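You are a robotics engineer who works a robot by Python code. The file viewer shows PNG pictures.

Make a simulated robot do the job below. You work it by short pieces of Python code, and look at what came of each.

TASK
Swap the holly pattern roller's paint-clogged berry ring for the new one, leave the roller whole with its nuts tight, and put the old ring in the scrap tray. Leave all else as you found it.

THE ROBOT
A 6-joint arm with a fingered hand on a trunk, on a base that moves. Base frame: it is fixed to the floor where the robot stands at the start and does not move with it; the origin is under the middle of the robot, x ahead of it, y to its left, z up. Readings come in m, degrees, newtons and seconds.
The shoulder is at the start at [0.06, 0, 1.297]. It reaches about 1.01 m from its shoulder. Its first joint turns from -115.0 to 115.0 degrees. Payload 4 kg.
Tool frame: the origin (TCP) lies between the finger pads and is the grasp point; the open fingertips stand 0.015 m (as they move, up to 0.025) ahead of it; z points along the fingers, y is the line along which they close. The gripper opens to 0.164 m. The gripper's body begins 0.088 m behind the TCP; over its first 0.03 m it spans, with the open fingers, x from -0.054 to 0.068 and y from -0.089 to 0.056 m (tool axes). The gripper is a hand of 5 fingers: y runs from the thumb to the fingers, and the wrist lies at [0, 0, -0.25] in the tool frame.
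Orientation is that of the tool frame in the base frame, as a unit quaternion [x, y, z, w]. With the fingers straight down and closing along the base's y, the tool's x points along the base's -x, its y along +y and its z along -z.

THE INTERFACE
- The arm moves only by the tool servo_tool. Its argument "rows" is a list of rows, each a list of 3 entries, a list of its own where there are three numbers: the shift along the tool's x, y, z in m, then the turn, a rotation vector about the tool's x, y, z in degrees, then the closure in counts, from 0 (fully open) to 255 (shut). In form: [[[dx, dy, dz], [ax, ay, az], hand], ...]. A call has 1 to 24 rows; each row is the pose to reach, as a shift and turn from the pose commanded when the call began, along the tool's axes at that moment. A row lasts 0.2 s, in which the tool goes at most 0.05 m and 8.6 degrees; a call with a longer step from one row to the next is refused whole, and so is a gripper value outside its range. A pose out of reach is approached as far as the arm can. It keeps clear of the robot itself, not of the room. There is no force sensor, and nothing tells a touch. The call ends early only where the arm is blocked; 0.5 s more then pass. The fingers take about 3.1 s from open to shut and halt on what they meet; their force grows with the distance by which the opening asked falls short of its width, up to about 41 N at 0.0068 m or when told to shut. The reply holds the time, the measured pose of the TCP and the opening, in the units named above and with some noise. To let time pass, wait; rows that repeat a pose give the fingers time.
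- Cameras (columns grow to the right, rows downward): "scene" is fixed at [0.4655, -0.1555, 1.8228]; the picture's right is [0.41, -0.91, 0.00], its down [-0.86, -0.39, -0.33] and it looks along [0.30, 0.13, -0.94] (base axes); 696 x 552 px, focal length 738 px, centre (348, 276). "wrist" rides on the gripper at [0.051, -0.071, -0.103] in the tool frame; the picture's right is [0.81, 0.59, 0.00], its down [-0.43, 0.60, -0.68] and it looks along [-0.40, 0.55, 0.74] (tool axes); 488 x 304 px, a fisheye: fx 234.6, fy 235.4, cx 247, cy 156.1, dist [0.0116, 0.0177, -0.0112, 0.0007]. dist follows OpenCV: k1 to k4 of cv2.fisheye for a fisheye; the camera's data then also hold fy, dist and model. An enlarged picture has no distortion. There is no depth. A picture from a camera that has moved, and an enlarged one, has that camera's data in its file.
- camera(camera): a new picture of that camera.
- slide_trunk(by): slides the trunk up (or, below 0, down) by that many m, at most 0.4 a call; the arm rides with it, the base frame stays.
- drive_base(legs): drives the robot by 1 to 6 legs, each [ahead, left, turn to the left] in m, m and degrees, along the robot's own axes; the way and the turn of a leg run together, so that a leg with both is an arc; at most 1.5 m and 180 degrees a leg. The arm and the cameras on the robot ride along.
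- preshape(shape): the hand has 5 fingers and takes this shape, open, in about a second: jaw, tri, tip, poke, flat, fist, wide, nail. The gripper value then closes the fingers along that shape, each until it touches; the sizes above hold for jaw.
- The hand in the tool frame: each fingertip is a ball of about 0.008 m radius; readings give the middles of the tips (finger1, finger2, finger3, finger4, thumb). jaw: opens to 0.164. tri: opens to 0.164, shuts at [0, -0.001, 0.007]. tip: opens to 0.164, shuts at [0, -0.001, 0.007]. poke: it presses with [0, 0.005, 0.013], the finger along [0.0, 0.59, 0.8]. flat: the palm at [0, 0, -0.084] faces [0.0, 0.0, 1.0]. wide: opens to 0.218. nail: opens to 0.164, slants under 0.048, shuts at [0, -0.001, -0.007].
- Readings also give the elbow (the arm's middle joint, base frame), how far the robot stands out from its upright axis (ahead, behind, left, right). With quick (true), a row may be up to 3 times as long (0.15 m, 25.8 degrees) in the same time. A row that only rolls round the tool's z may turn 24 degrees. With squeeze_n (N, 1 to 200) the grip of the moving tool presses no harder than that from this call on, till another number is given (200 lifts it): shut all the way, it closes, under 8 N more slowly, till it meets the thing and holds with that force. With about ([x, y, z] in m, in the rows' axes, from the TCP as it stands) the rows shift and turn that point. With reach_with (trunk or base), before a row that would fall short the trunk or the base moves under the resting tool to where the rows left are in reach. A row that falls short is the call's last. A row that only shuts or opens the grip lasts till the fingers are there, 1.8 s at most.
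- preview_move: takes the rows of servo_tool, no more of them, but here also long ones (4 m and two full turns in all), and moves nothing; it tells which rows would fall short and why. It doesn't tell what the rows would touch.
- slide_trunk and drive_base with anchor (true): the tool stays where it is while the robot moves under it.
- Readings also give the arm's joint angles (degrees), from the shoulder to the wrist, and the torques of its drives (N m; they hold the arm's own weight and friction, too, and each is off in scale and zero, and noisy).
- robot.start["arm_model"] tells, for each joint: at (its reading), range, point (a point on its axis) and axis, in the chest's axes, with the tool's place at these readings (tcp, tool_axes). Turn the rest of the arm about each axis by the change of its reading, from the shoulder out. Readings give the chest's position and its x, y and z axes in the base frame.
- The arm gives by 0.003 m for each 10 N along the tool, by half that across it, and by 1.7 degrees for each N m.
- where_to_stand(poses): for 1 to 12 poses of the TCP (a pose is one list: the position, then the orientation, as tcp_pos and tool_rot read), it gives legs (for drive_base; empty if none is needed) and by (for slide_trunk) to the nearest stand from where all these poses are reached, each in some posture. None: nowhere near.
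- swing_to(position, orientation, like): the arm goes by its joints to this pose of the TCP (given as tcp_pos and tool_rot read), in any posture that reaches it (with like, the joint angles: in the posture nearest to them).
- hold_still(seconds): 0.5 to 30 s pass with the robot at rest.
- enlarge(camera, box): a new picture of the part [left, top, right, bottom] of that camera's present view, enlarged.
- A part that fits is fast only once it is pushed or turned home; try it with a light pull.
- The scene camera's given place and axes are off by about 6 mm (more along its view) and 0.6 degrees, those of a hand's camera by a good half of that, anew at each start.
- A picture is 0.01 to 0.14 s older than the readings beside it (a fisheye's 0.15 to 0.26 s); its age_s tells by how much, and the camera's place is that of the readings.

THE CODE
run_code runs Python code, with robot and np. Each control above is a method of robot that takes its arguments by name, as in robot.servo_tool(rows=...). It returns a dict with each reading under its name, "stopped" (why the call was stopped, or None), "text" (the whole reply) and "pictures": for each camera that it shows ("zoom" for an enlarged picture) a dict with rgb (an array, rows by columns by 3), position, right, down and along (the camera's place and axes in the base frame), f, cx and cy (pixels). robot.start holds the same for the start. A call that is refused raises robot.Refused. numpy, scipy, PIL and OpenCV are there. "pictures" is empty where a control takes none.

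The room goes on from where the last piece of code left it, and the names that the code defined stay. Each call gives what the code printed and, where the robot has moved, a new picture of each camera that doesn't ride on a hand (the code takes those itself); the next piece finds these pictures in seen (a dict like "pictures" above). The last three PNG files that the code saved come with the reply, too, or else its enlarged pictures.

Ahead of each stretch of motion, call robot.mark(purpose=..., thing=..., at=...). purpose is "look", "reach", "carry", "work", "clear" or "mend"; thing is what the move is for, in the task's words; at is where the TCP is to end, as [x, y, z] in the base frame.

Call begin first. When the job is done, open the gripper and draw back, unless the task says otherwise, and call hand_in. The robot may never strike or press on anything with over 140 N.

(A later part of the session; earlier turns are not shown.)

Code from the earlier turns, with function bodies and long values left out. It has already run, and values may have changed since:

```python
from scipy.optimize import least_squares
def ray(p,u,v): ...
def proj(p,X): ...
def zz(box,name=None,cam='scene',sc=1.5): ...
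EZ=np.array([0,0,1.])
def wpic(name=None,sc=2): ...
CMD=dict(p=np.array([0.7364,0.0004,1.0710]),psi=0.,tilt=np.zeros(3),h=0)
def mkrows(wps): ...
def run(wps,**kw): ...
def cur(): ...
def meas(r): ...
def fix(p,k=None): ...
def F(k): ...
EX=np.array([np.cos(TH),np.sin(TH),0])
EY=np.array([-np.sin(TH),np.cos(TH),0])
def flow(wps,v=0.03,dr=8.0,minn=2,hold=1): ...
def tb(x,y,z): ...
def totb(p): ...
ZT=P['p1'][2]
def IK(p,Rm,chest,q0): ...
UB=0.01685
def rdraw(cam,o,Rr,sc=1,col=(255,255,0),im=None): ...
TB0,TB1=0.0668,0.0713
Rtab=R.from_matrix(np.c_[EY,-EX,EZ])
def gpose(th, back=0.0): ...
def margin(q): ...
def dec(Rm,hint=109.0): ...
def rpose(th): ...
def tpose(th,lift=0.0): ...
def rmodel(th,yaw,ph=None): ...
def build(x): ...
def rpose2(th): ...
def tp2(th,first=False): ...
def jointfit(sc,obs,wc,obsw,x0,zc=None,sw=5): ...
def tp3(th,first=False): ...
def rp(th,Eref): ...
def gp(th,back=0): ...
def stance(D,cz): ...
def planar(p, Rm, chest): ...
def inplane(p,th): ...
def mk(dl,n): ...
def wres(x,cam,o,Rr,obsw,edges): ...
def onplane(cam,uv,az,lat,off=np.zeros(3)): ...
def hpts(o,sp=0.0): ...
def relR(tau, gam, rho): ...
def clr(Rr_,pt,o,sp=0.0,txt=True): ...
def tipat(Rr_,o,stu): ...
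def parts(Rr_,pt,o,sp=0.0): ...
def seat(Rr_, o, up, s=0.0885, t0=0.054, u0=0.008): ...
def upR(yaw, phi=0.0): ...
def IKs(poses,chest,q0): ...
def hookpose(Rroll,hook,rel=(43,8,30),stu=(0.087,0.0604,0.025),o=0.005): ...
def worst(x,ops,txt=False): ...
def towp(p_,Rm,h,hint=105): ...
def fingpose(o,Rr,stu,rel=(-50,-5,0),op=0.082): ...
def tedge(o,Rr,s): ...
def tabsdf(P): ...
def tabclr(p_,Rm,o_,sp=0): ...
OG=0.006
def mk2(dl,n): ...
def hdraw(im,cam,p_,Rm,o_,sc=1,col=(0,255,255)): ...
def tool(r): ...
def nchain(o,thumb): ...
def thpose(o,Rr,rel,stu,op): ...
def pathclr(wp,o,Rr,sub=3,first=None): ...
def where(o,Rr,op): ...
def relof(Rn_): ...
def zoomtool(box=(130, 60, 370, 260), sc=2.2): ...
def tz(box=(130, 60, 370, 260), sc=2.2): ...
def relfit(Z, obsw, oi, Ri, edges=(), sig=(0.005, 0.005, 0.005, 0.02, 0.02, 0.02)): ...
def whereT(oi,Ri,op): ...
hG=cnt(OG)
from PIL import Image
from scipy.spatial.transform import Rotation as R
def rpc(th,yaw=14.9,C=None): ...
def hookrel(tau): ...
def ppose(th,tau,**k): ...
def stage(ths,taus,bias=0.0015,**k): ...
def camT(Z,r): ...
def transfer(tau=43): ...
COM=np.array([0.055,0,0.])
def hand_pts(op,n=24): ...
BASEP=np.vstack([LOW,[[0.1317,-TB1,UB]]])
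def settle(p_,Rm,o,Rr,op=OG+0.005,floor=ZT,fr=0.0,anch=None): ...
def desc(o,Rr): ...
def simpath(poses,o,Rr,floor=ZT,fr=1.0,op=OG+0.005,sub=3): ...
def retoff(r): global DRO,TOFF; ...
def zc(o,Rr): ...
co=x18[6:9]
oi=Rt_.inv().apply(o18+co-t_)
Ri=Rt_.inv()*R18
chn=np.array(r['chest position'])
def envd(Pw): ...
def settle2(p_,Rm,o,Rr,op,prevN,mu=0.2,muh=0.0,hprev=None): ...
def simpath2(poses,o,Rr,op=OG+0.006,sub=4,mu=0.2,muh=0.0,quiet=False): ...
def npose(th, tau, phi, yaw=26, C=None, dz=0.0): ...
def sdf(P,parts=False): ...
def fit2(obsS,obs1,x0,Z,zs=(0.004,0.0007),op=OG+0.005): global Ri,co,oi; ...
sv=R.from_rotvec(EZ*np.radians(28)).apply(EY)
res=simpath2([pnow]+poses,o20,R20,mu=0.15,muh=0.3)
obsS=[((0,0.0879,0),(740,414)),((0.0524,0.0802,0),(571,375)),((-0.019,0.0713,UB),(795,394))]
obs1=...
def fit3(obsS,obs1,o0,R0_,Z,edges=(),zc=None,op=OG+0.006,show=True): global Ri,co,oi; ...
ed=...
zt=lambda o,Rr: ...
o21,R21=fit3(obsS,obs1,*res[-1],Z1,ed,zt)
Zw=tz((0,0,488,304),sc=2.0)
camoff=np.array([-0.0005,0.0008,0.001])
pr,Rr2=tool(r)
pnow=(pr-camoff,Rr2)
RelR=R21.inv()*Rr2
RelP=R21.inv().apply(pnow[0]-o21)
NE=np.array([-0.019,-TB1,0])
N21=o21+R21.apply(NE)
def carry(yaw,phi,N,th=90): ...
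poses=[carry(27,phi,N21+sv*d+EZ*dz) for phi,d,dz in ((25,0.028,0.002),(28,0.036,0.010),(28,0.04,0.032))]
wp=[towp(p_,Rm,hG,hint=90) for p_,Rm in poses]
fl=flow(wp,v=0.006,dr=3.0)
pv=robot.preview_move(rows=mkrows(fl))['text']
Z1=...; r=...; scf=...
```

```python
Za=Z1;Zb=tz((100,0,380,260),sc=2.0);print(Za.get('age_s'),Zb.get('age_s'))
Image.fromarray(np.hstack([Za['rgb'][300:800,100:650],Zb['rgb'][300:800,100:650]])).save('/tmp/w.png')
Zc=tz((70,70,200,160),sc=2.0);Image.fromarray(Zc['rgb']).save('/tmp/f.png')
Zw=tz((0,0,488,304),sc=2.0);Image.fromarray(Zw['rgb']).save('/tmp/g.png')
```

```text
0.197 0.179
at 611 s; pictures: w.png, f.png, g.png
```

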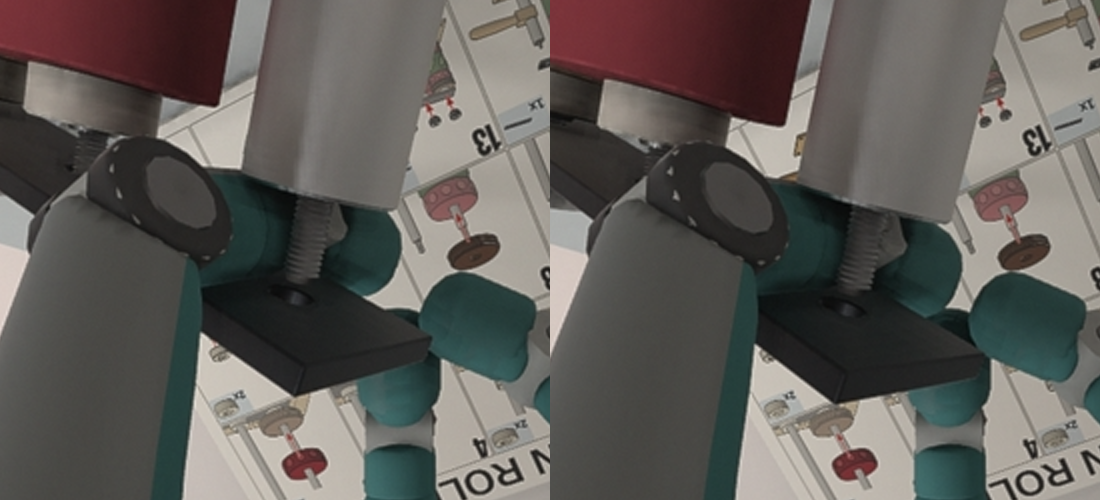

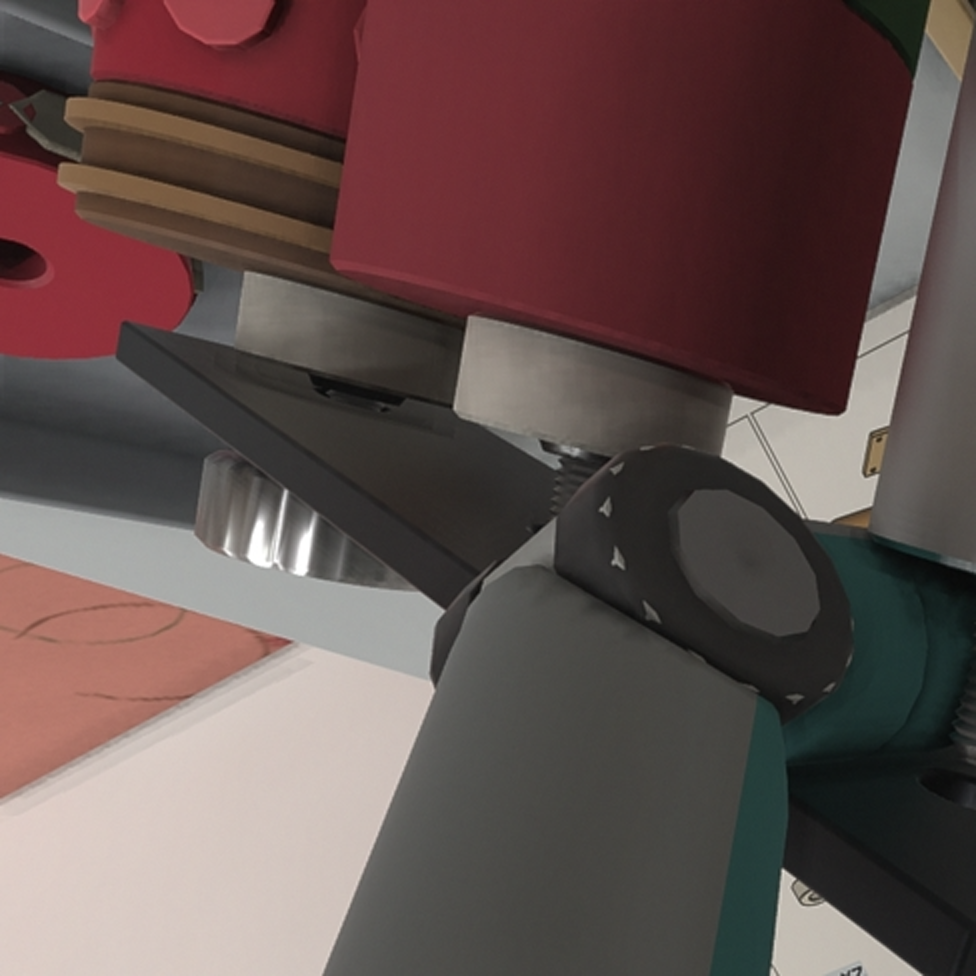

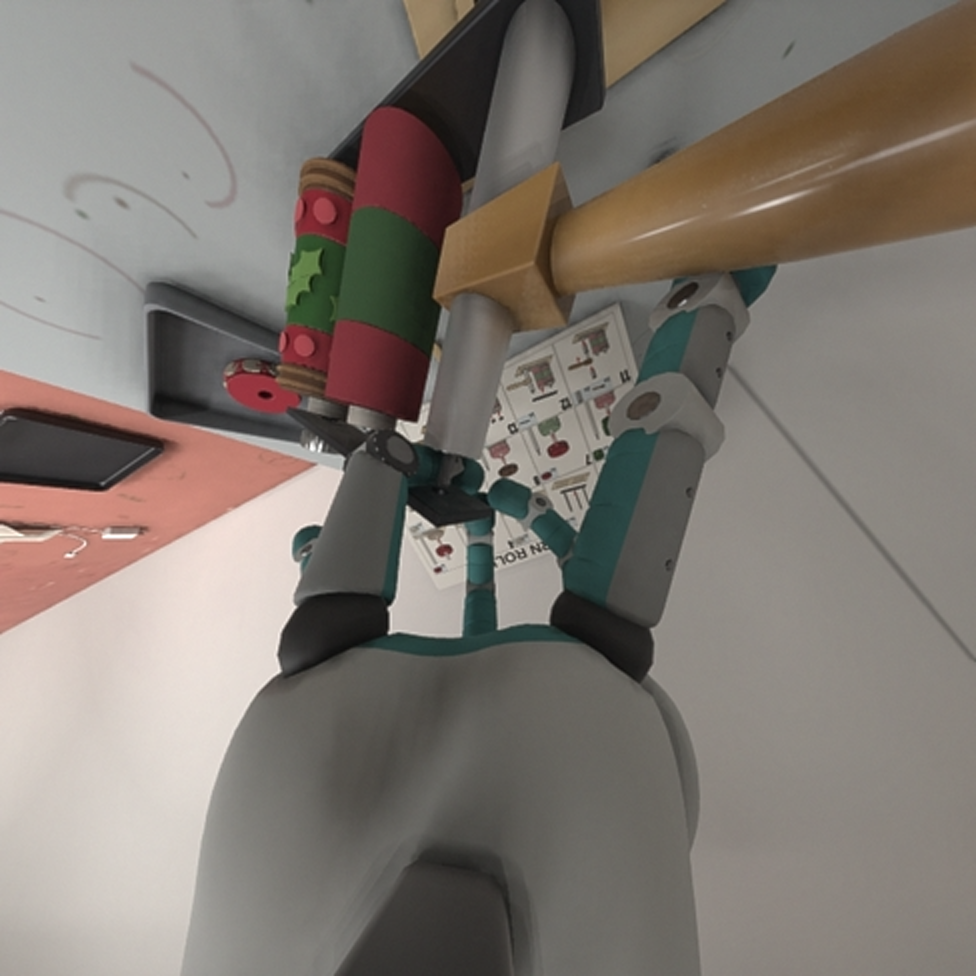

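```python
def mfit(obs,o0,R0_,edges=(),cyl=(),sig=(0.03,0.4)):
    # roller pose in the cameras' frame from points, edges and cylinder outlines
    def pose(x): return o0+x[:3],R.from_rotvec(x[3:6])*R0_
    def res(x):
        o,Rr=pose(x);e=list(x[:3]/sig[0])+list(x[3:]/sig[1])
        for Z,P_,px in obs: e+=list((proj(Z,Rr.apply(P_)+o)[0]-px)/Z['f']/0.003)
        for Z,A,B,px in edges:
            c_,d_=ray(Z,*px);A_,B_=Rr.apply([A,B])+o;n_=np.cross(A_-c_,B_-c_);n_/=np.linalg.norm(n_);e.append(n_@d_/np.linalg.norm(d_)/0.003)
        for Z,s0,rad,px in cyl:
            c_,d_=ray(Z,*px);A_=Rr.apply([s0,0,0])+o;ax=Rr.apply([0,1,0]);n_=np.cross(d_,ax);n_/=np.linalg.norm(n_);e.append((abs(n_@(A_-c_))-rad)/0.0004)
        return np.array(e)
    so=least_squares(res,np.zeros(6),x_scale=0.001,loss='soft_l1');print('cost %.1f'%so.cost,np.round(so.fun[6:],1));return pose(so.x)
obs=[(Zb,(0.1127,0.0802,0),(403,588)),(Zb,(0.1127,0.0668,0),(420,506)),(Zc,(0.0524,0.0668,0),(589,436)),(Zc,(0,0.0668,0),(357,380)),(Zw,(0.1317,-0.0668,UB),(603,105))]
cyl=[(Zw,0.1127,0.013,(573,50)),(Zw,0.1127,0.013,(503,30)),(Zw,0.1127,0.013,(425,440)),(Zw,0.1127,0.013,(486,452)),(Zw,0.0524,0.023,(326,400)),(Zw,0.0524,0.023,(420,415)),(Zw,0.0524,0.023,(364,130))]
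oi,Ri=mfit(obs,oi,Ri,cyl=cyl)
whereT(oi,Ri,OG+0.008)
t_,Rt_=Zb['tool'];Rt_=R.from_matrix(Rt_);o22=t_-camoff+Rt_.apply(oi);R22=Rt_*Ri
print(desc(o22,R22),'far',totb(o22+R22.apply([0.1317,-TB1,0])).round(4),'near',[totb(o22+R22.apply([-0.019,-TB1,u_])).round(4) for u_ in (-UB,UB)],'com',totb(o22+R22.apply(COM)).round(4),'thumb',totb(t_-camoff+Rt_.apply([0,-0.02,-0.008])).round(4))
Image.fromarray(rdraw(Zw,oi,Ri)).save('/tmp/g.png');Image.fromarray(rdraw(Zb,oi,Ri)).save('/tmp/w.png')
sc_=zz((380,290,560,450),sc=1.5);scf=fix(sc_,'s');Image.fromarray(rdraw(scf,o22,R22)).save('/tmp/s.png')
```

```text
cost 23.2 [ 0.3 -1.6  0.7  0.1  1.7  4.4  0.5  0.5 -0.1 -0.  -6.9  0.6 -4.3  4.6 -1.1  0.8 -3. ]
rel [44.2  7.3 42.8] {'f1': [178.5, -5.9, 17.5], 'f2': [121.5, 87.1, 47.4], 'f3': [107.9, 99.9, 45.6], 'f4': [16.6, 145.4, -3.4], 'th': [102.7, 77.1, 21.1]}
f1 han 0.3 | f2 top 24.9 | f3 top 31.1 | f4 nut0 48.0 | th top -10.7 tube -6.0 st2 1.4
yaw 13.7 phi 41.8 th 96.4 far [-0.0103 -0.1207  0.9264] near [array([ 0.0003, -0.235 ,  0.8274]), array([ 0.0323, -0.2247,  0.8246])] com [ 0.0221 -0.2202  0.9281] thumb [ 0.0532 -0.227   1.0159]
at 611 s; pictures: g.png, w.png, s.png
```

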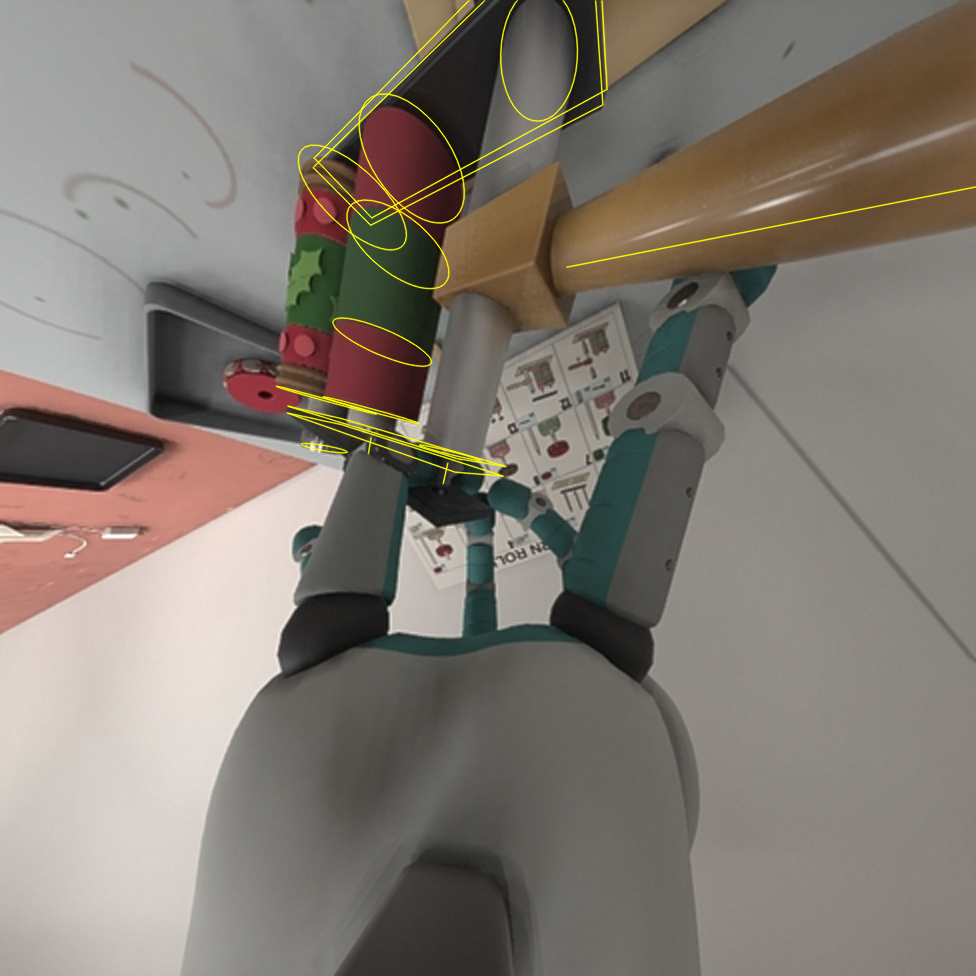

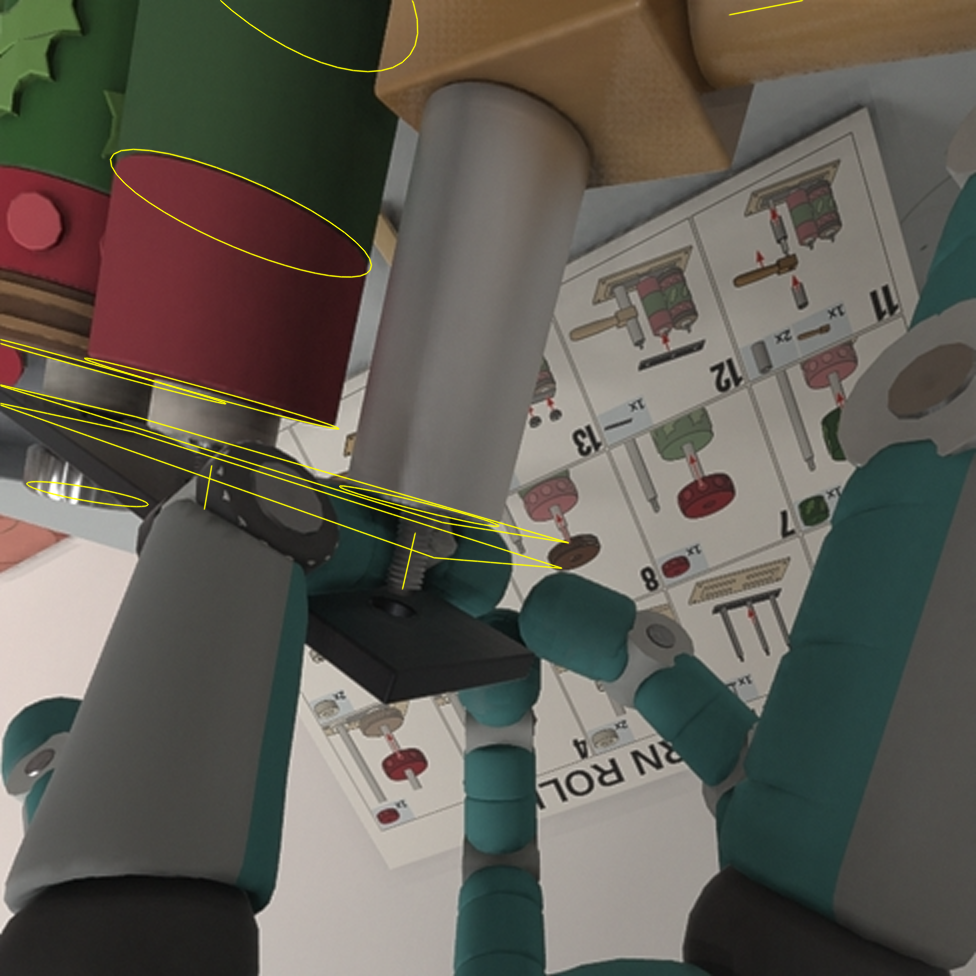

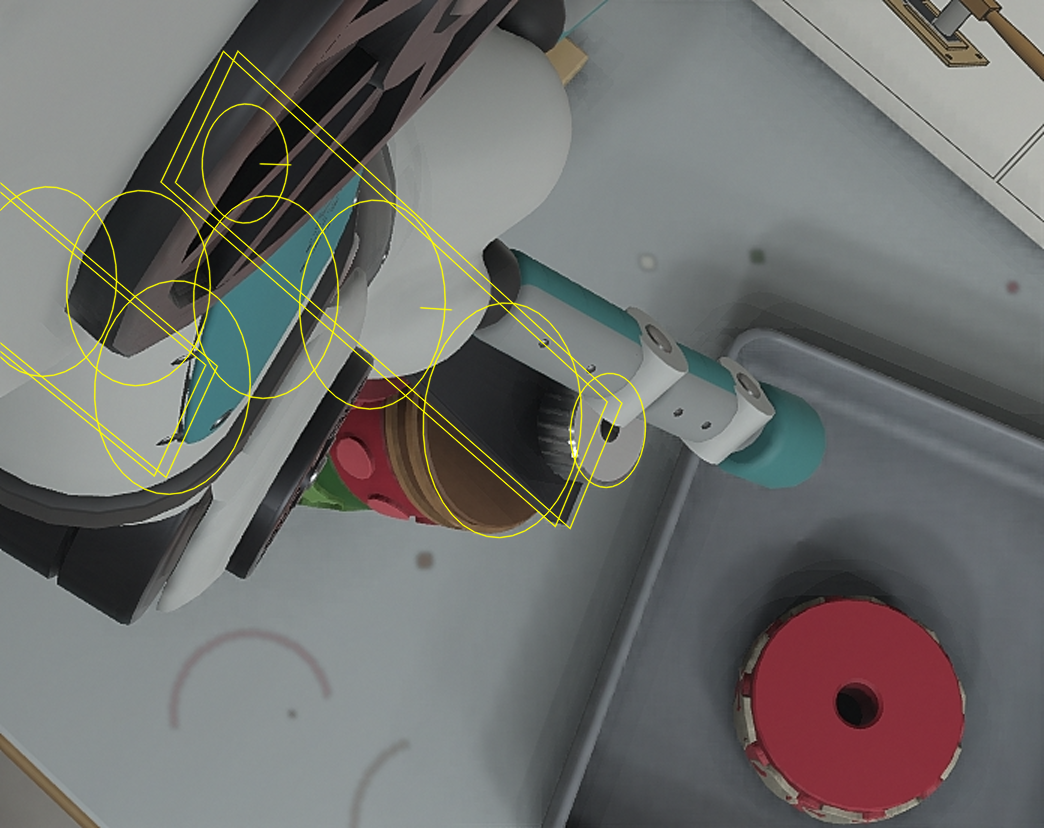

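```python
retoff(r)
pr,Rr2=tool(r);pH,RH=pr-camoff,Rr2
Rel22=R22.inv()*RH;RelP22=R22.inv().apply(pH-o22)
HK=np.array([0.098,0.074,0.0]);hk0=o22+R22.apply(HK);print('hook',totb(hk0),'tool z',RH.apply([0,0,1]).round(2))
def turned(dyaw,hook,extra=None):
    D=R.from_rotvec(EZ*np.radians(dyaw))
    if extra is not None: D=extra*D
    return hook+D.apply(pH-hk0),D*RH
for ch in (chn,chn+[0,-0.05,0],chn+[-0.02,-0.1,0]):
    print(ch)
    for name,ex in (('none',None),('tilt+8',R.from_rotvec(EY*np.radians(8))),('roll 8',R.from_rotvec(EX*np.radians(8)))):
        ps=[turned(d,hk0+(tb(-0.014,0.016,hk0[2]+0.02)-hk0)*min(1,d/166),ex if d>100 else None) for d in (0,30,60,90,120,140,153,166)]
        print('  ',name,[ (q[[0,4,5,6]].round(0).tolist()) for q,c in IKs(ps,ch,r['joint angles'])][-3:])
print([ (q.round(0).tolist()) for q,c in IKs(ps,chn,r['joint angles'])])
```

```text
TOFF [-1.3  2.7  0.3] DRO [-1.66 -0.32 -0.67]
hook [ 0.0341 -0.2348  1.0116] tool z [ 0.56 -0.08 -0.82]
[ 0.2189 -0.0135  1.4364]
   none [[0.0, -149.0, -54.0, 20.0], [-3.0, -155.0, -59.0, 18.0], [-7.0, -162.0, -63.0, 14.0]]
   tilt+8 [[1.0, -150.0, -65.0, 24.0], [-2.0, -156.0, -69.0, 19.0], [-6.0, -161.0, -73.0, 14.0]]
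   roll 8 [[4.0, -142.0, -56.0, 9.0], [-0.0, -149.0, -58.0, 7.0], [-4.0, -156.0, -61.0, 4.0]]
[ 0.2189 -0.0635  1.4364]
   none [[-5.0, -145.0, -53.0, 23.0], [-8.0, -152.0, -58.0, 21.0], [-12.0, -159.0, -63.0, 17.0]]
   tilt+8 [[-4.0, -147.0, -64.0, 26.0], [-7.0, -152.0, -69.0, 22.0], [-11.0, -158.0, -73.0, 17.0]]
   roll 8 [[-2.0, -138.0, -54.0, 11.0], [-6.0, -145.0, -57.0, 9.0], [-10.0, -152.0, -60.0, 7.0]]
[ 0.1989 -0.1135  1.4364]
   none [[-10.0, -144.0, -55.0, 28.0], [-13.0, -151.0, -60.0, 25.0], [-16.0, -157.0, -66.0, 21.0]]
   tilt+8 [[-9.0, -144.0, -65.0, 31.0], [-12.0, -150.0, -71.0, 26.0], [-15.0, -155.0, -77.0, 21.0]]
   roll 8 [[-7.0, -136.0, -55.0, 16.0], [-11.0, -144.0, -59.0, 14.0], [-14.0, -151.0, -63.0, 11.0]]
[[19.0, 51.0, 0.0, 127.0, -11.0, -32.0, -2.0], [20.0, 50.0, 0.0, 126.0, -45.0, -32.0, 2.0], [18.0, 51.0, 0.0, 121.0, -82.0, -32.0, 12.0], [13.0, 53.0, 0.0, 113.0, -114.0, -38.0, 21.0], [9.0, 57.0, 0.0, 104.0, -130.0, -52.0, 12.0], [4.0, 58.0, 0.0, 98.0, -142.0, -56.0, 9.0], [-0.0, 59.0, 0.0, 95.0, -149.0, -58.0, 7.0], [-4.0, 60.0, 0.0, 92.0, -156.0, -61.0, 4.0]]
at 611 s; pictures: none, as the robot has not moved
```

```python
ss=lambda x:(lambda y:y*y*(3-2*y))(np.clip(x,0,1))
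def dense(f,n,hint):
    wp=[]
    for k in range(1,n+1):
        p_,Rm=f(k/n);w_=towp(p_,Rm,hG,hint=hint);hint=w_[1];wp.append(w_)
    return wp
hk1=tb(0.012,-0.125,hk0[2]+0.026)
f1_=lambda x:turned(80*ss((x-0.08)/0.92),hk0+(hk1-hk0)*[1,1,0]*ss((x-0.1)/0.9)+EZ*0.026*ss(x/0.4))
wp=dense(f1_,23,CMD['psi']);wp+=[wp[-1]]
print(cur());print(wp[0]);print(wp[-1])
pv=robot.preview_move(rows=mkrows(wp))['text'];print(pv[:100])
if pv.startswith('every'):
    robot.mark(purpose='mend',thing='holly pattern roller',at=[float(x) for x in wp[-1][0]])
    r=run(wp);meas(r);print(r['fingertips'],r['joint angles'])
    Z1=tz((100,0,380,260),sc=2.0);Image.fromarray(Z1['rgb']).save('/tmp/w.png')
    Zw=tz((0,0,488,304),sc=2.0);Image.fromarray(rdraw(Zw,oi,Ri)).save('/tmp/g.png')
```

```text
(array([ 0.7522, -0.1537,  1.022 ]), 96.70774480002738, array([ -4.6108, -32.7242,   0.    ]), np.float64(246.0))
(array([ 0.7522, -0.1537,  1.0229]), np.float64(96.7077448000274), array([ -4.6108, -32.7242,   0.    ]), 246)
(array([ 0.7323, -0.0021,  1.048 ]), np.float64(16.707744800027385), array([ 31.4264, -10.2232,   0.    ]), 246)
every row is in reach
fingertips at the last pose, as now bent (base frame): [[0.61, -0.001, 1.036],
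t 616.1 cmd [ 0.7323 -0.0021  1.048 ] 16.7 dp mm [-2.4  5.5 -1.6] drot [-0.69 -0.58 -0.65] open 0.0053 j7 20.2 tq [0.08, -24.26, -0.2, -4.63, 0.24, -1.54, 0.11]
[[0.112, -0.0362, -0.01], [0.0088, 0.0087, -0.0069], [-0.0074, 0.0099, -0.0077], [-0.1128, -0.0359, -0.0115], [0.0002, -0.0116, -0.0058]] [16.1, 48.8, 0.0, 118.0, -105.8, -35.3, 20.2]
at 616 s; pictures: scene, w.png, g.png
```

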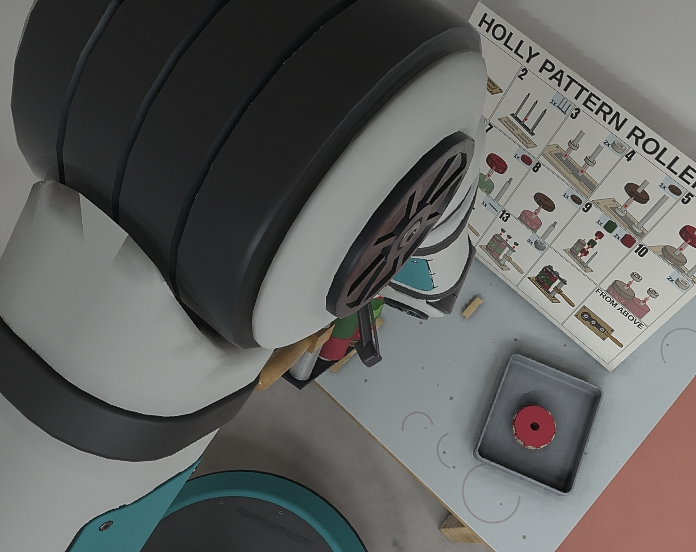

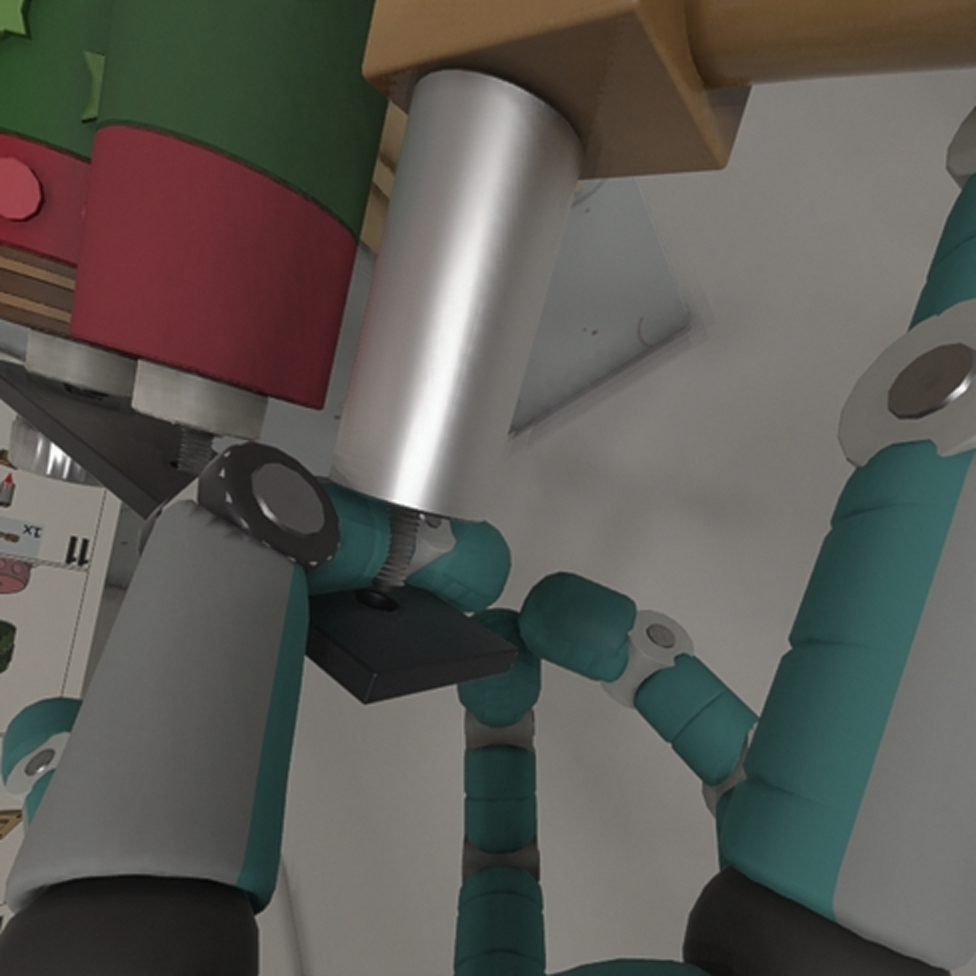

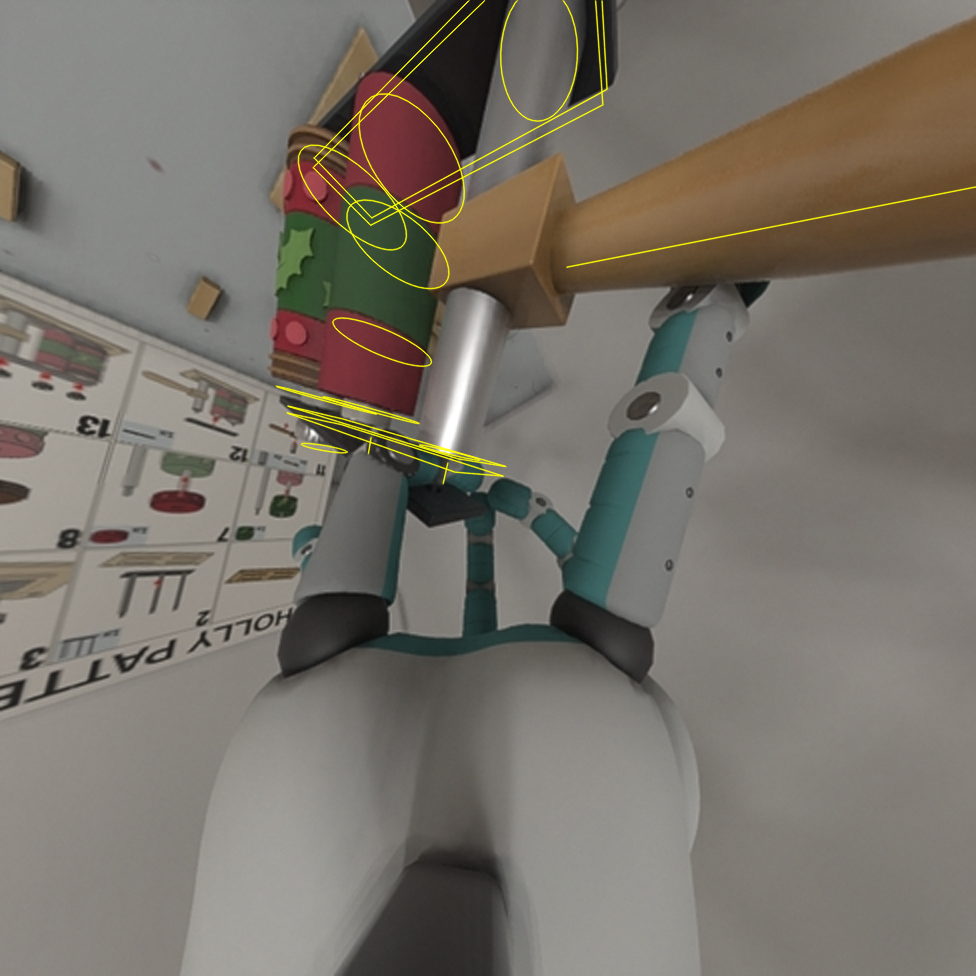

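```python
Za=Z1;Zb=tz((100,0,380,260),sc=2.0)
Image.fromarray(np.hstack([Za['rgb'][0:760,0:650],Zb['rgb'][0:760,0:650]])).save('/tmp/w.png')
Zu=tz((60,0,330,150),sc=2.0);Image.fromarray(Zu['rgb']).save('/tmp/g.png')
sc_=zz((250,290,420,410),sc=1.5);scf=fix(sc_,'s');Image.fromarray(scf['rgb']).save('/tmp/s.png')
```

```text
at 616 s; pictures: w.png, g.png, s.png
```

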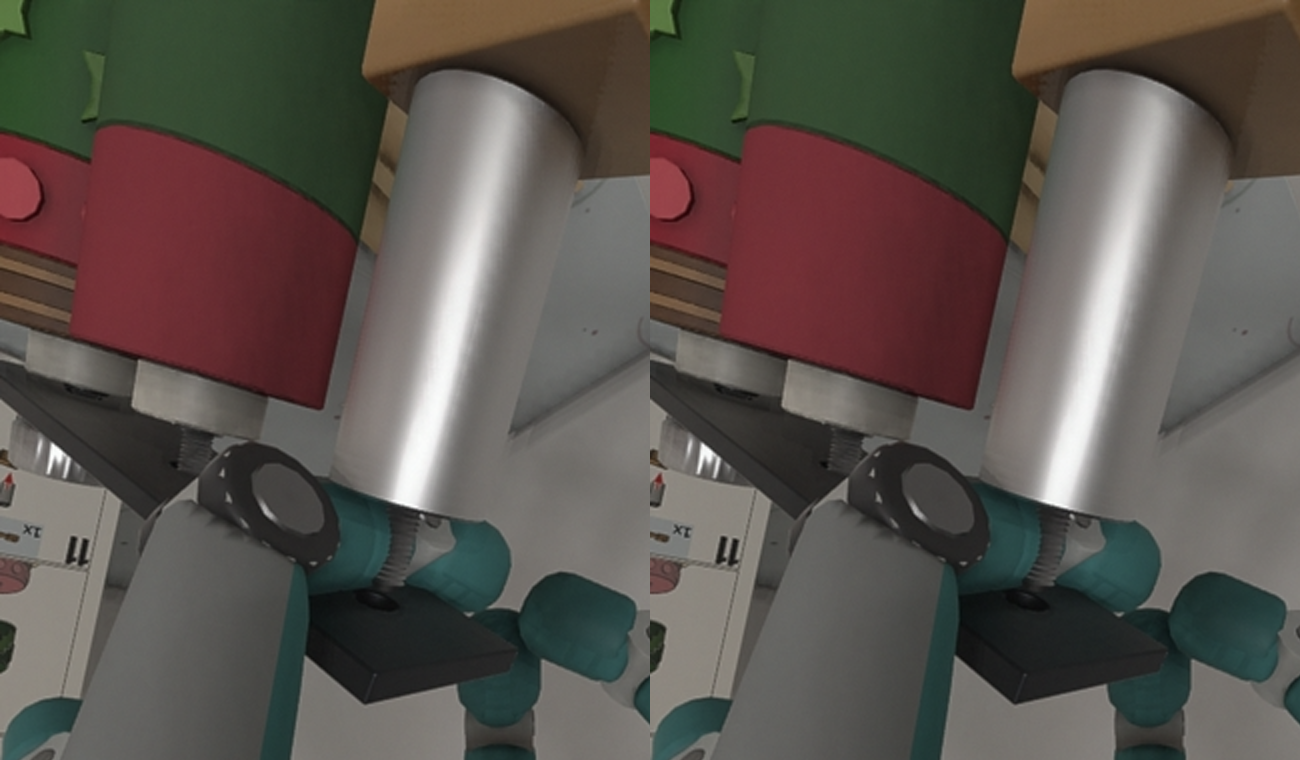

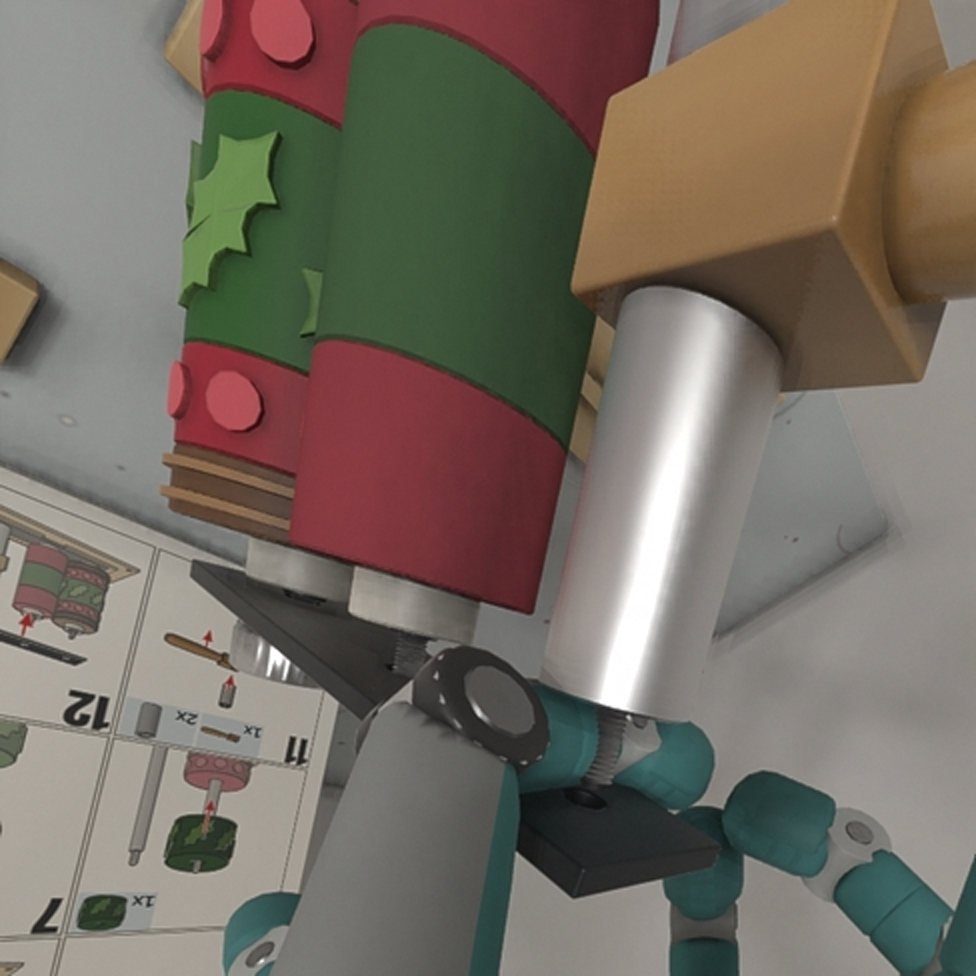

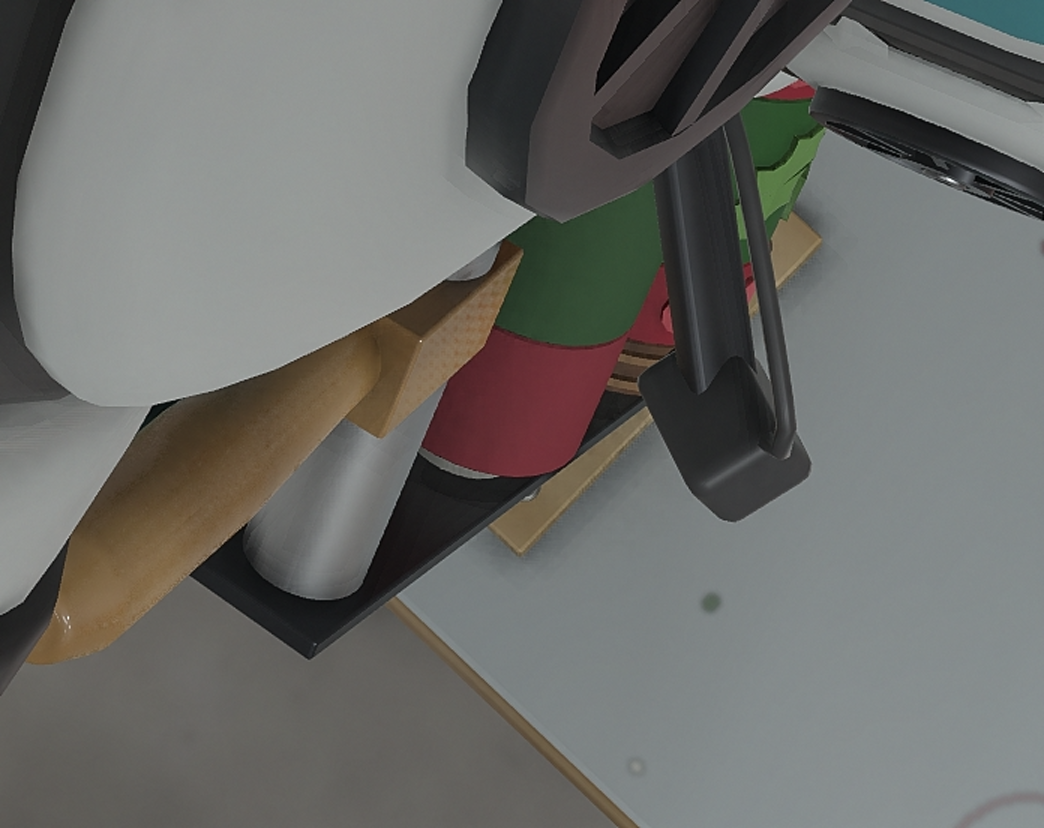

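```python
_an=np.linspace(0,2*np.pi,721)
def gfit(o0,R0_,pts=(),edges=(),cyl=(),circ=(),extra=None,cs=0.0012):
    # cameras with 'tool' are hand pictures (shifted by an unknown small offset); others are scene pictures
    def pose(x): return o0+x[:3],R.from_rotvec(x[3:6])*R0_
    cache={}
    def C(Z):
        if id(Z) not in cache: cache[id(Z)]=camT(Z,None) if 'tool' in Z else Z
        return cache[id(Z)]
    def res(x):
        o,Rr=pose(x);e=list(x[:3]/0.03)+list(x[3:6]/0.4)+list((x[6:]-camoff)/cs)
        O=lambda Z:o+(x[6:] if 'tool' in Z else 0);sg=lambda Z:0.003 if 'tool' in Z else 0.0005
        for Z,P_,px in pts: e+=list((proj(C(Z),Rr.apply(P_)+O(Z))[0]-px)/Z['f']/sg(Z))
        for Z,A,B,px in edges:
            c_,d_=ray(C(Z),*px);A_,B_=Rr.apply([A,B])+O(Z);n_=np.cross(A_-c_,B_-c_);n_/=np.linalg.norm(n_);e.append(n_@d_/np.linalg.norm(d_)/sg(Z))
        for Z,s0,rad,px in cyl:
            c_,d_=ray(C(Z),*px);A_=Rr.apply([s0,0,0])+O(Z);n_=np.cross(d_,Rr.apply([0,1,0]));n_/=np.linalg.norm(n_);e.append((abs(n_@(A_-c_))-rad)/0.0004)
        for Z,s0,rad,t0,px in circ:
            Q=Rr.apply(np.c_[s0+rad*np.cos(_an),t0+0*_an,rad*np.sin(_an)])+O(Z);c_=Rr.apply([s0,t0,0])+O(Z)
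            vis=((Q-c_)*(C(Z)['position']-Q)).sum(1)>-0.0002*0;uv=proj(C(Z),Q);d=np.linalg.norm(uv-px,axis=1)+1e4*(~vis);k=min(max(d.argmin(),1),719)
            tg=uv[k+1]-uv[k-1];tg/=np.linalg.norm(tg);e.append(((px-uv[k])@np.array([-tg[1],tg[0]]))/Z['f']/sg(Z))
        if extra: e+=list(extra(o,Rr))
        return np.array(e)
    so=least_squares(res,np.r_[np.zeros(6),camoff],x_scale=0.001,loss='soft_l1');o,Rr=pose(so.x)
    print('cost %.1f'%so.cost,'co',(so.x[6:]*1000).round(1),np.round(so.fun[9:],1))
    print(desc(o,Rr),'far',totb(o+Rr.apply([0.1317,-TB1,0])).round(4),'near',[totb(o+Rr.apply([-0.019,-TB1,u_])).round(4) for u_ in (-UB,UB)])
    return o,Rr,so.x[6:]
def inT(Z,o,Rr,co):
    t_,Rt_=Z['tool'];Rt_=R.from_matrix(Rt_);return Rt_.inv().apply(o+co-t_),Rt_.inv()*Rr
t_,Rt_=Zu['tool'];Rt_=R.from_matrix(Rt_);og,Rg=t_-camoff+Rt_.apply(oi),Rt_*Ri
RI=0.0235
circ=[(Zu,0.0524,RI,0.0222,p) for p in ((340,338),(400,350),(500,392),(560,434))]+[(Zu,0.0524,RI,-0.0222,p) for p in ((400,25),(500,65),(580,138))]+[(Zu,0.0524,RI,0.0560,p) for p in ((310,546),(400,573),(520,610))]+[(Zu,0.1127,0.013,0.0668,p) for p in ((555,688),(600,707),(675,721))]
cyl=[(Zu,0.0524,RI,p) for p in ((352,60),(291,535),(588,330),(533,605))]+[(Zu,0.1127,0.013,p) for p in ((620,310),(541,675),(781,365),(694,712))]
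pts=[(Zu,(0.1127,0.0802,0),(597,786)),(Zu,(0,0.0668,0),(303,592)),(Zu,(0.0524,0.0668,0),(411,632)),(scf,(0.1317,-0.0668,-UB),(314,646)),(scf,(0.1317,-0.0713,-UB),(311,658))]
edges=[(scf,(0,-0.0668,-UB),(0.1,-0.0668,-UB),(600,432)),(scf,(0.1317,-0.0713,-UB),(0.1317,-0.0713,UB),(192,575))]
o23,R23,co=gfit(og,Rg,pts,edges,cyl,circ)
oi,Ri=inT(Zu,o23,R23,co);whereT(oi,Ri,OG+0.006)
Image.fromarray(rdraw(Zu,oi,Ri)).save('/tmp/g.png');Image.fromarray(rdraw(Zw,oi,Ri)).save('/tmp/w.png');Image.fromarray(rdraw(scf,o23,R23)).save('/tmp/s.png')
```

```text
cost 27.9 co [1.1 2.  1.3] [-0.2 -5.6 -0.3  1.3  2.1  0.2  0.3 -2.  -1.6  0.3  0.6 -0.2 -0.  -0.9 -4.3 -2.8 -1.3 -1.6 -1.8  0.7 -0.8 -2.  -3.4 -3.4  0.8  0.9  0.4 -0.1  0.6  0.3 -0.6  2.2  0.1]
yaw 90.7 phi 43.4 th 99.0 far [-0.113  -0.1513  0.9541] near [array([-0.0015, -0.1666,  0.8525]), array([-0.0055, -0.1334,  0.8487])]
rel [44.9  6.6 44.6] {'f1': [178.5, -7.4, 17.7], 'f2': [124.5, 87.6, 47.7], 'f3': [112.0, 100.0, 46.2], 'f4': [21.2, 148.9, -0.5], 'th': [105.9, 78.6, 23.3]}
f1 han -0.0 | f2 top 25.4 | f3 top 31.5 | f4 nut0 51.9 | th top -9.3 tube -4.8 st2 -1.5
at 616 s; pictures: g.png, w.png, s.png
```

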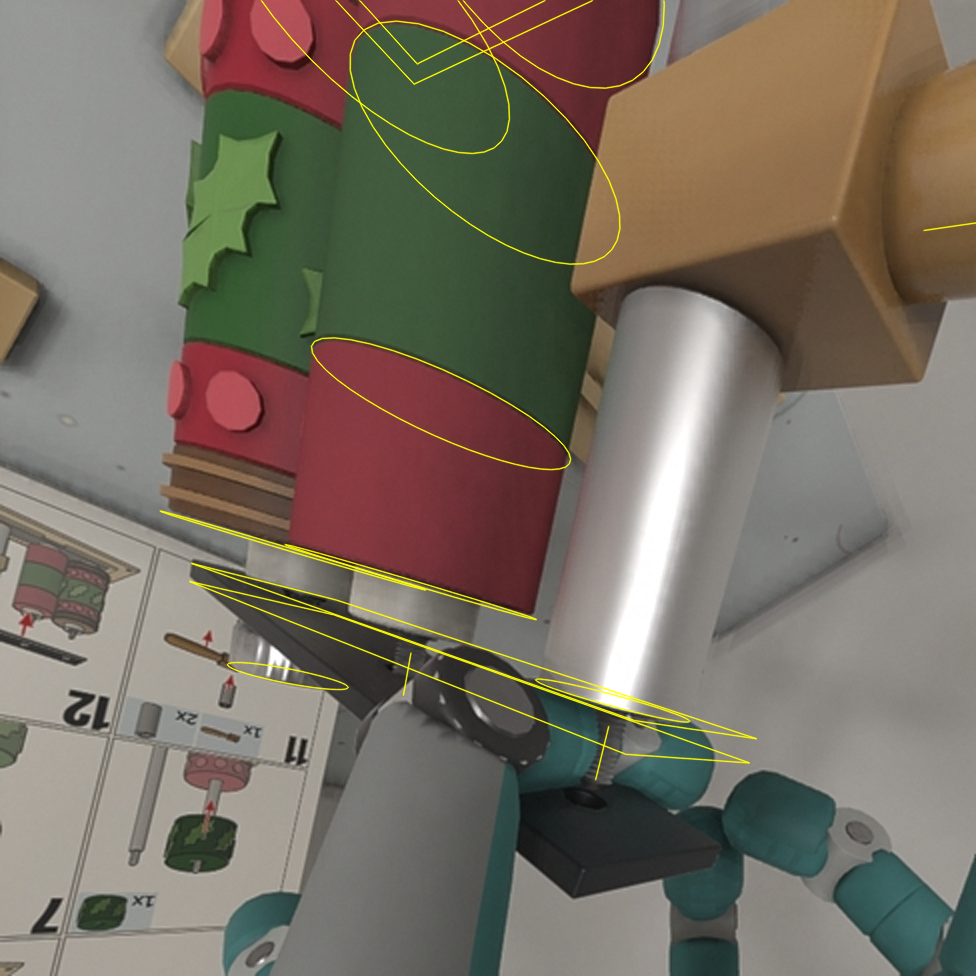

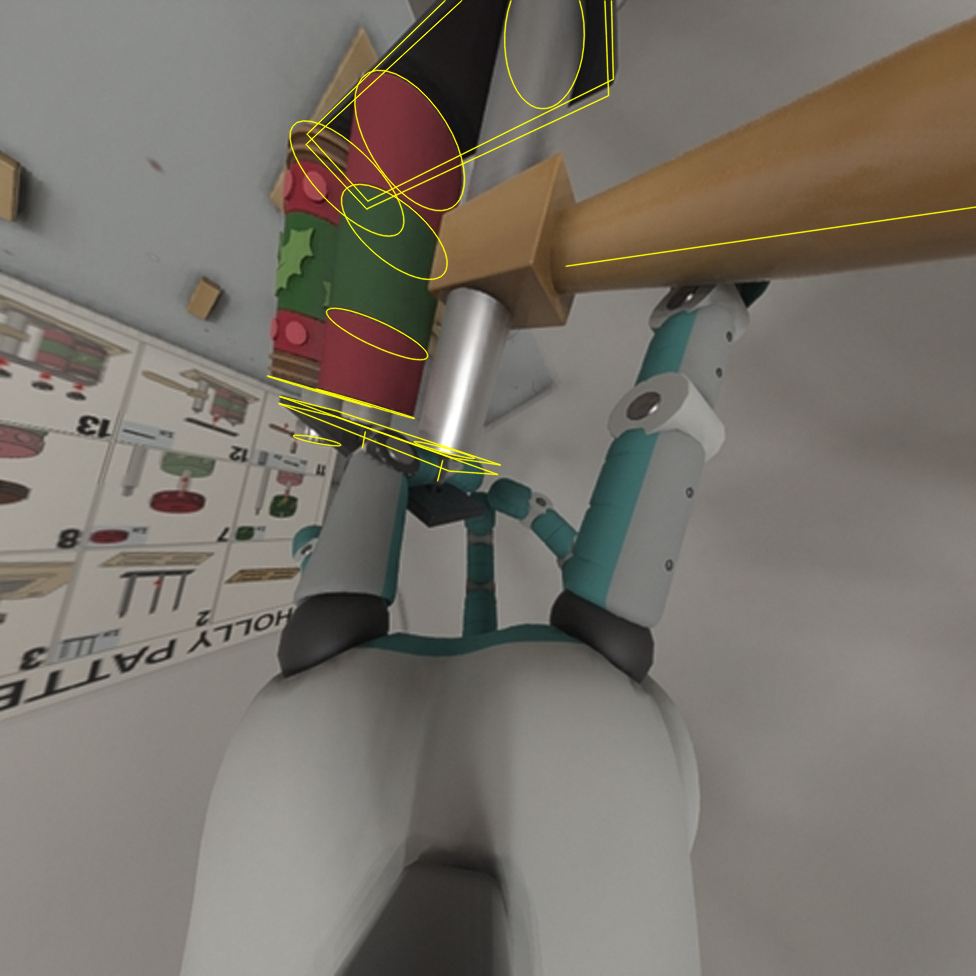

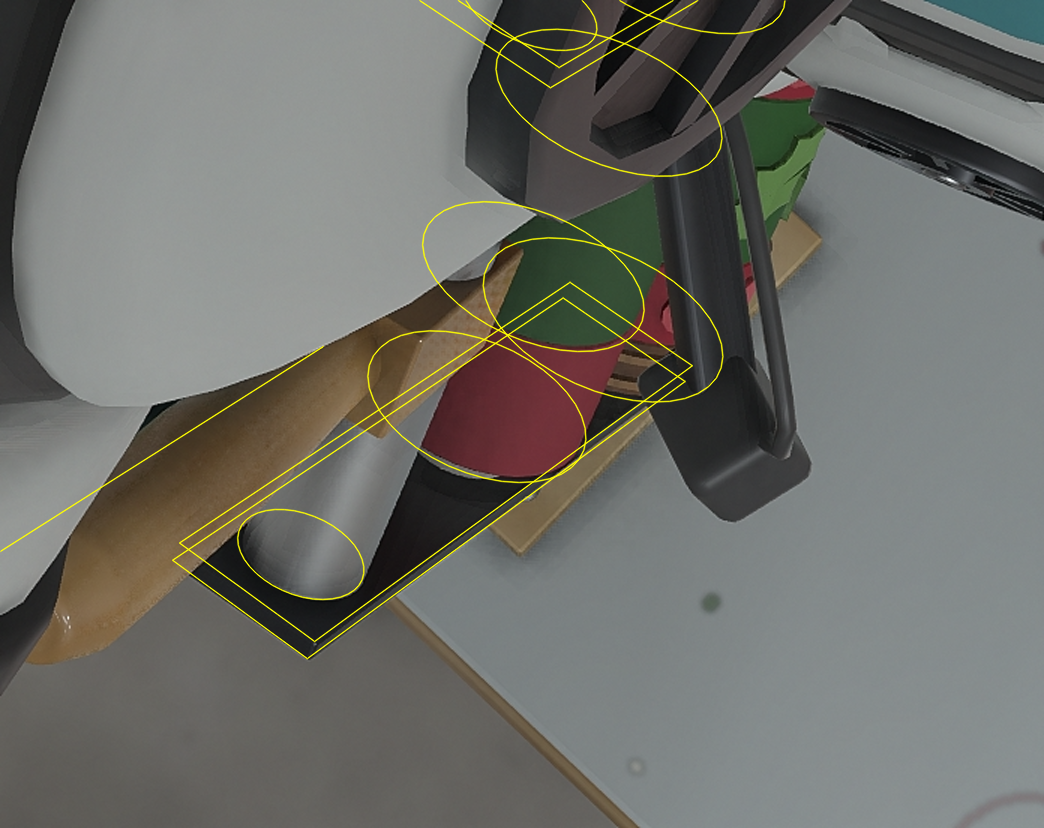

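```python
camoff=np.array([0.0005,0.0014,0.001]);retoff(r)
pr,Rr2=tool(r);pH,RH=pr-camoff,Rr2
hk0=o23+R23.apply([0.102,0.075,0]);ne0=o23+R23.apply(NE)
D=R.from_rotvec(EZ*np.radians(81));tgt=tb(0.001,0.006,0.8435);hk1=tgt-D.apply(ne0-hk0);print(totb(hk0),totb(hk1))
f2_=lambda x:turned(81*ss(x),hk0+(hk1-hk0)*[1,1,0]*ss(x)+EZ*(hk1-hk0)[2]*ss((x-0.5)/0.5))
wp=dense(f2_,23,CMD['psi']);wp+=[wp[-1]]
print(cur());print(wp[-1]);print(IK(*f2_(1),chn,[0,58,0,95,-150,-58,15]))
for x in (0.2,0.4,0.6,0.8,1):
    p_,Rm=f2_(x);Dx=Rm*RH.inv();print(totb(p_+Dx.apply(ne0-pH)).round(3),'wrist',totb(p_+Rm.apply([0,0,-0.25])).round(3),'f4',totb(p_+Rm.apply([-0.113,-0.036,-0.01])).round(3))
pv=robot.preview_move(rows=mkrows(wp))['text'];print(pv[:200])
```

```text
TOFF [-2.9  4.1 -2.6] DRO [-0.69 -0.58 -0.65]
[ 0.0075 -0.127   1.0387] [-0.02    0.0205  1.0316]
(array([ 0.7323, -0.0021,  1.048 ]), 16.707744800027385, array([ 31.4264, -10.2232,   0.    ]), 246)
(array([0.7037, 0.12  , 1.0409]), np.float64(-64.29225519997262), array([15.0135, 29.4402, -0.    ]), 246)
(array([  -7.6,   59.6,    0. ,   92. , -157.8,  -59. ,   16.2]), np.float64(0.0))
[-0.003 -0.136  0.851] wrist [ 0.014 -0.206  1.253] f4 [ 0.112 -0.082  1.037]
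[-0.001 -0.101  0.851] wrist [ 0.039 -0.161  1.253] f4 [ 0.088 -0.011  1.037]
[ 0.001 -0.054  0.85 ] wrist [ 0.062 -0.093  1.253] f4 [0.046 0.064 1.036]
[ 0.002 -0.012  0.846] wrist [ 0.072 -0.027  1.249] f4 [0.003 0.114 1.032]
[0.001 0.006 0.843] wrist [0.073 0.001 1.246] f4 [-0.016  0.131  1.03 ]
every row is in reach
fingertips at the last pose, as now bent (base frame): [[0.683, 0.007, 1.029], [0.692, 0.118, 1.051], [0.699, 0.133, 1.052], [0.781, 0.211, 1.032], [0.711, 0.118, 1.039]]
at 616 s; pictures: scene
```

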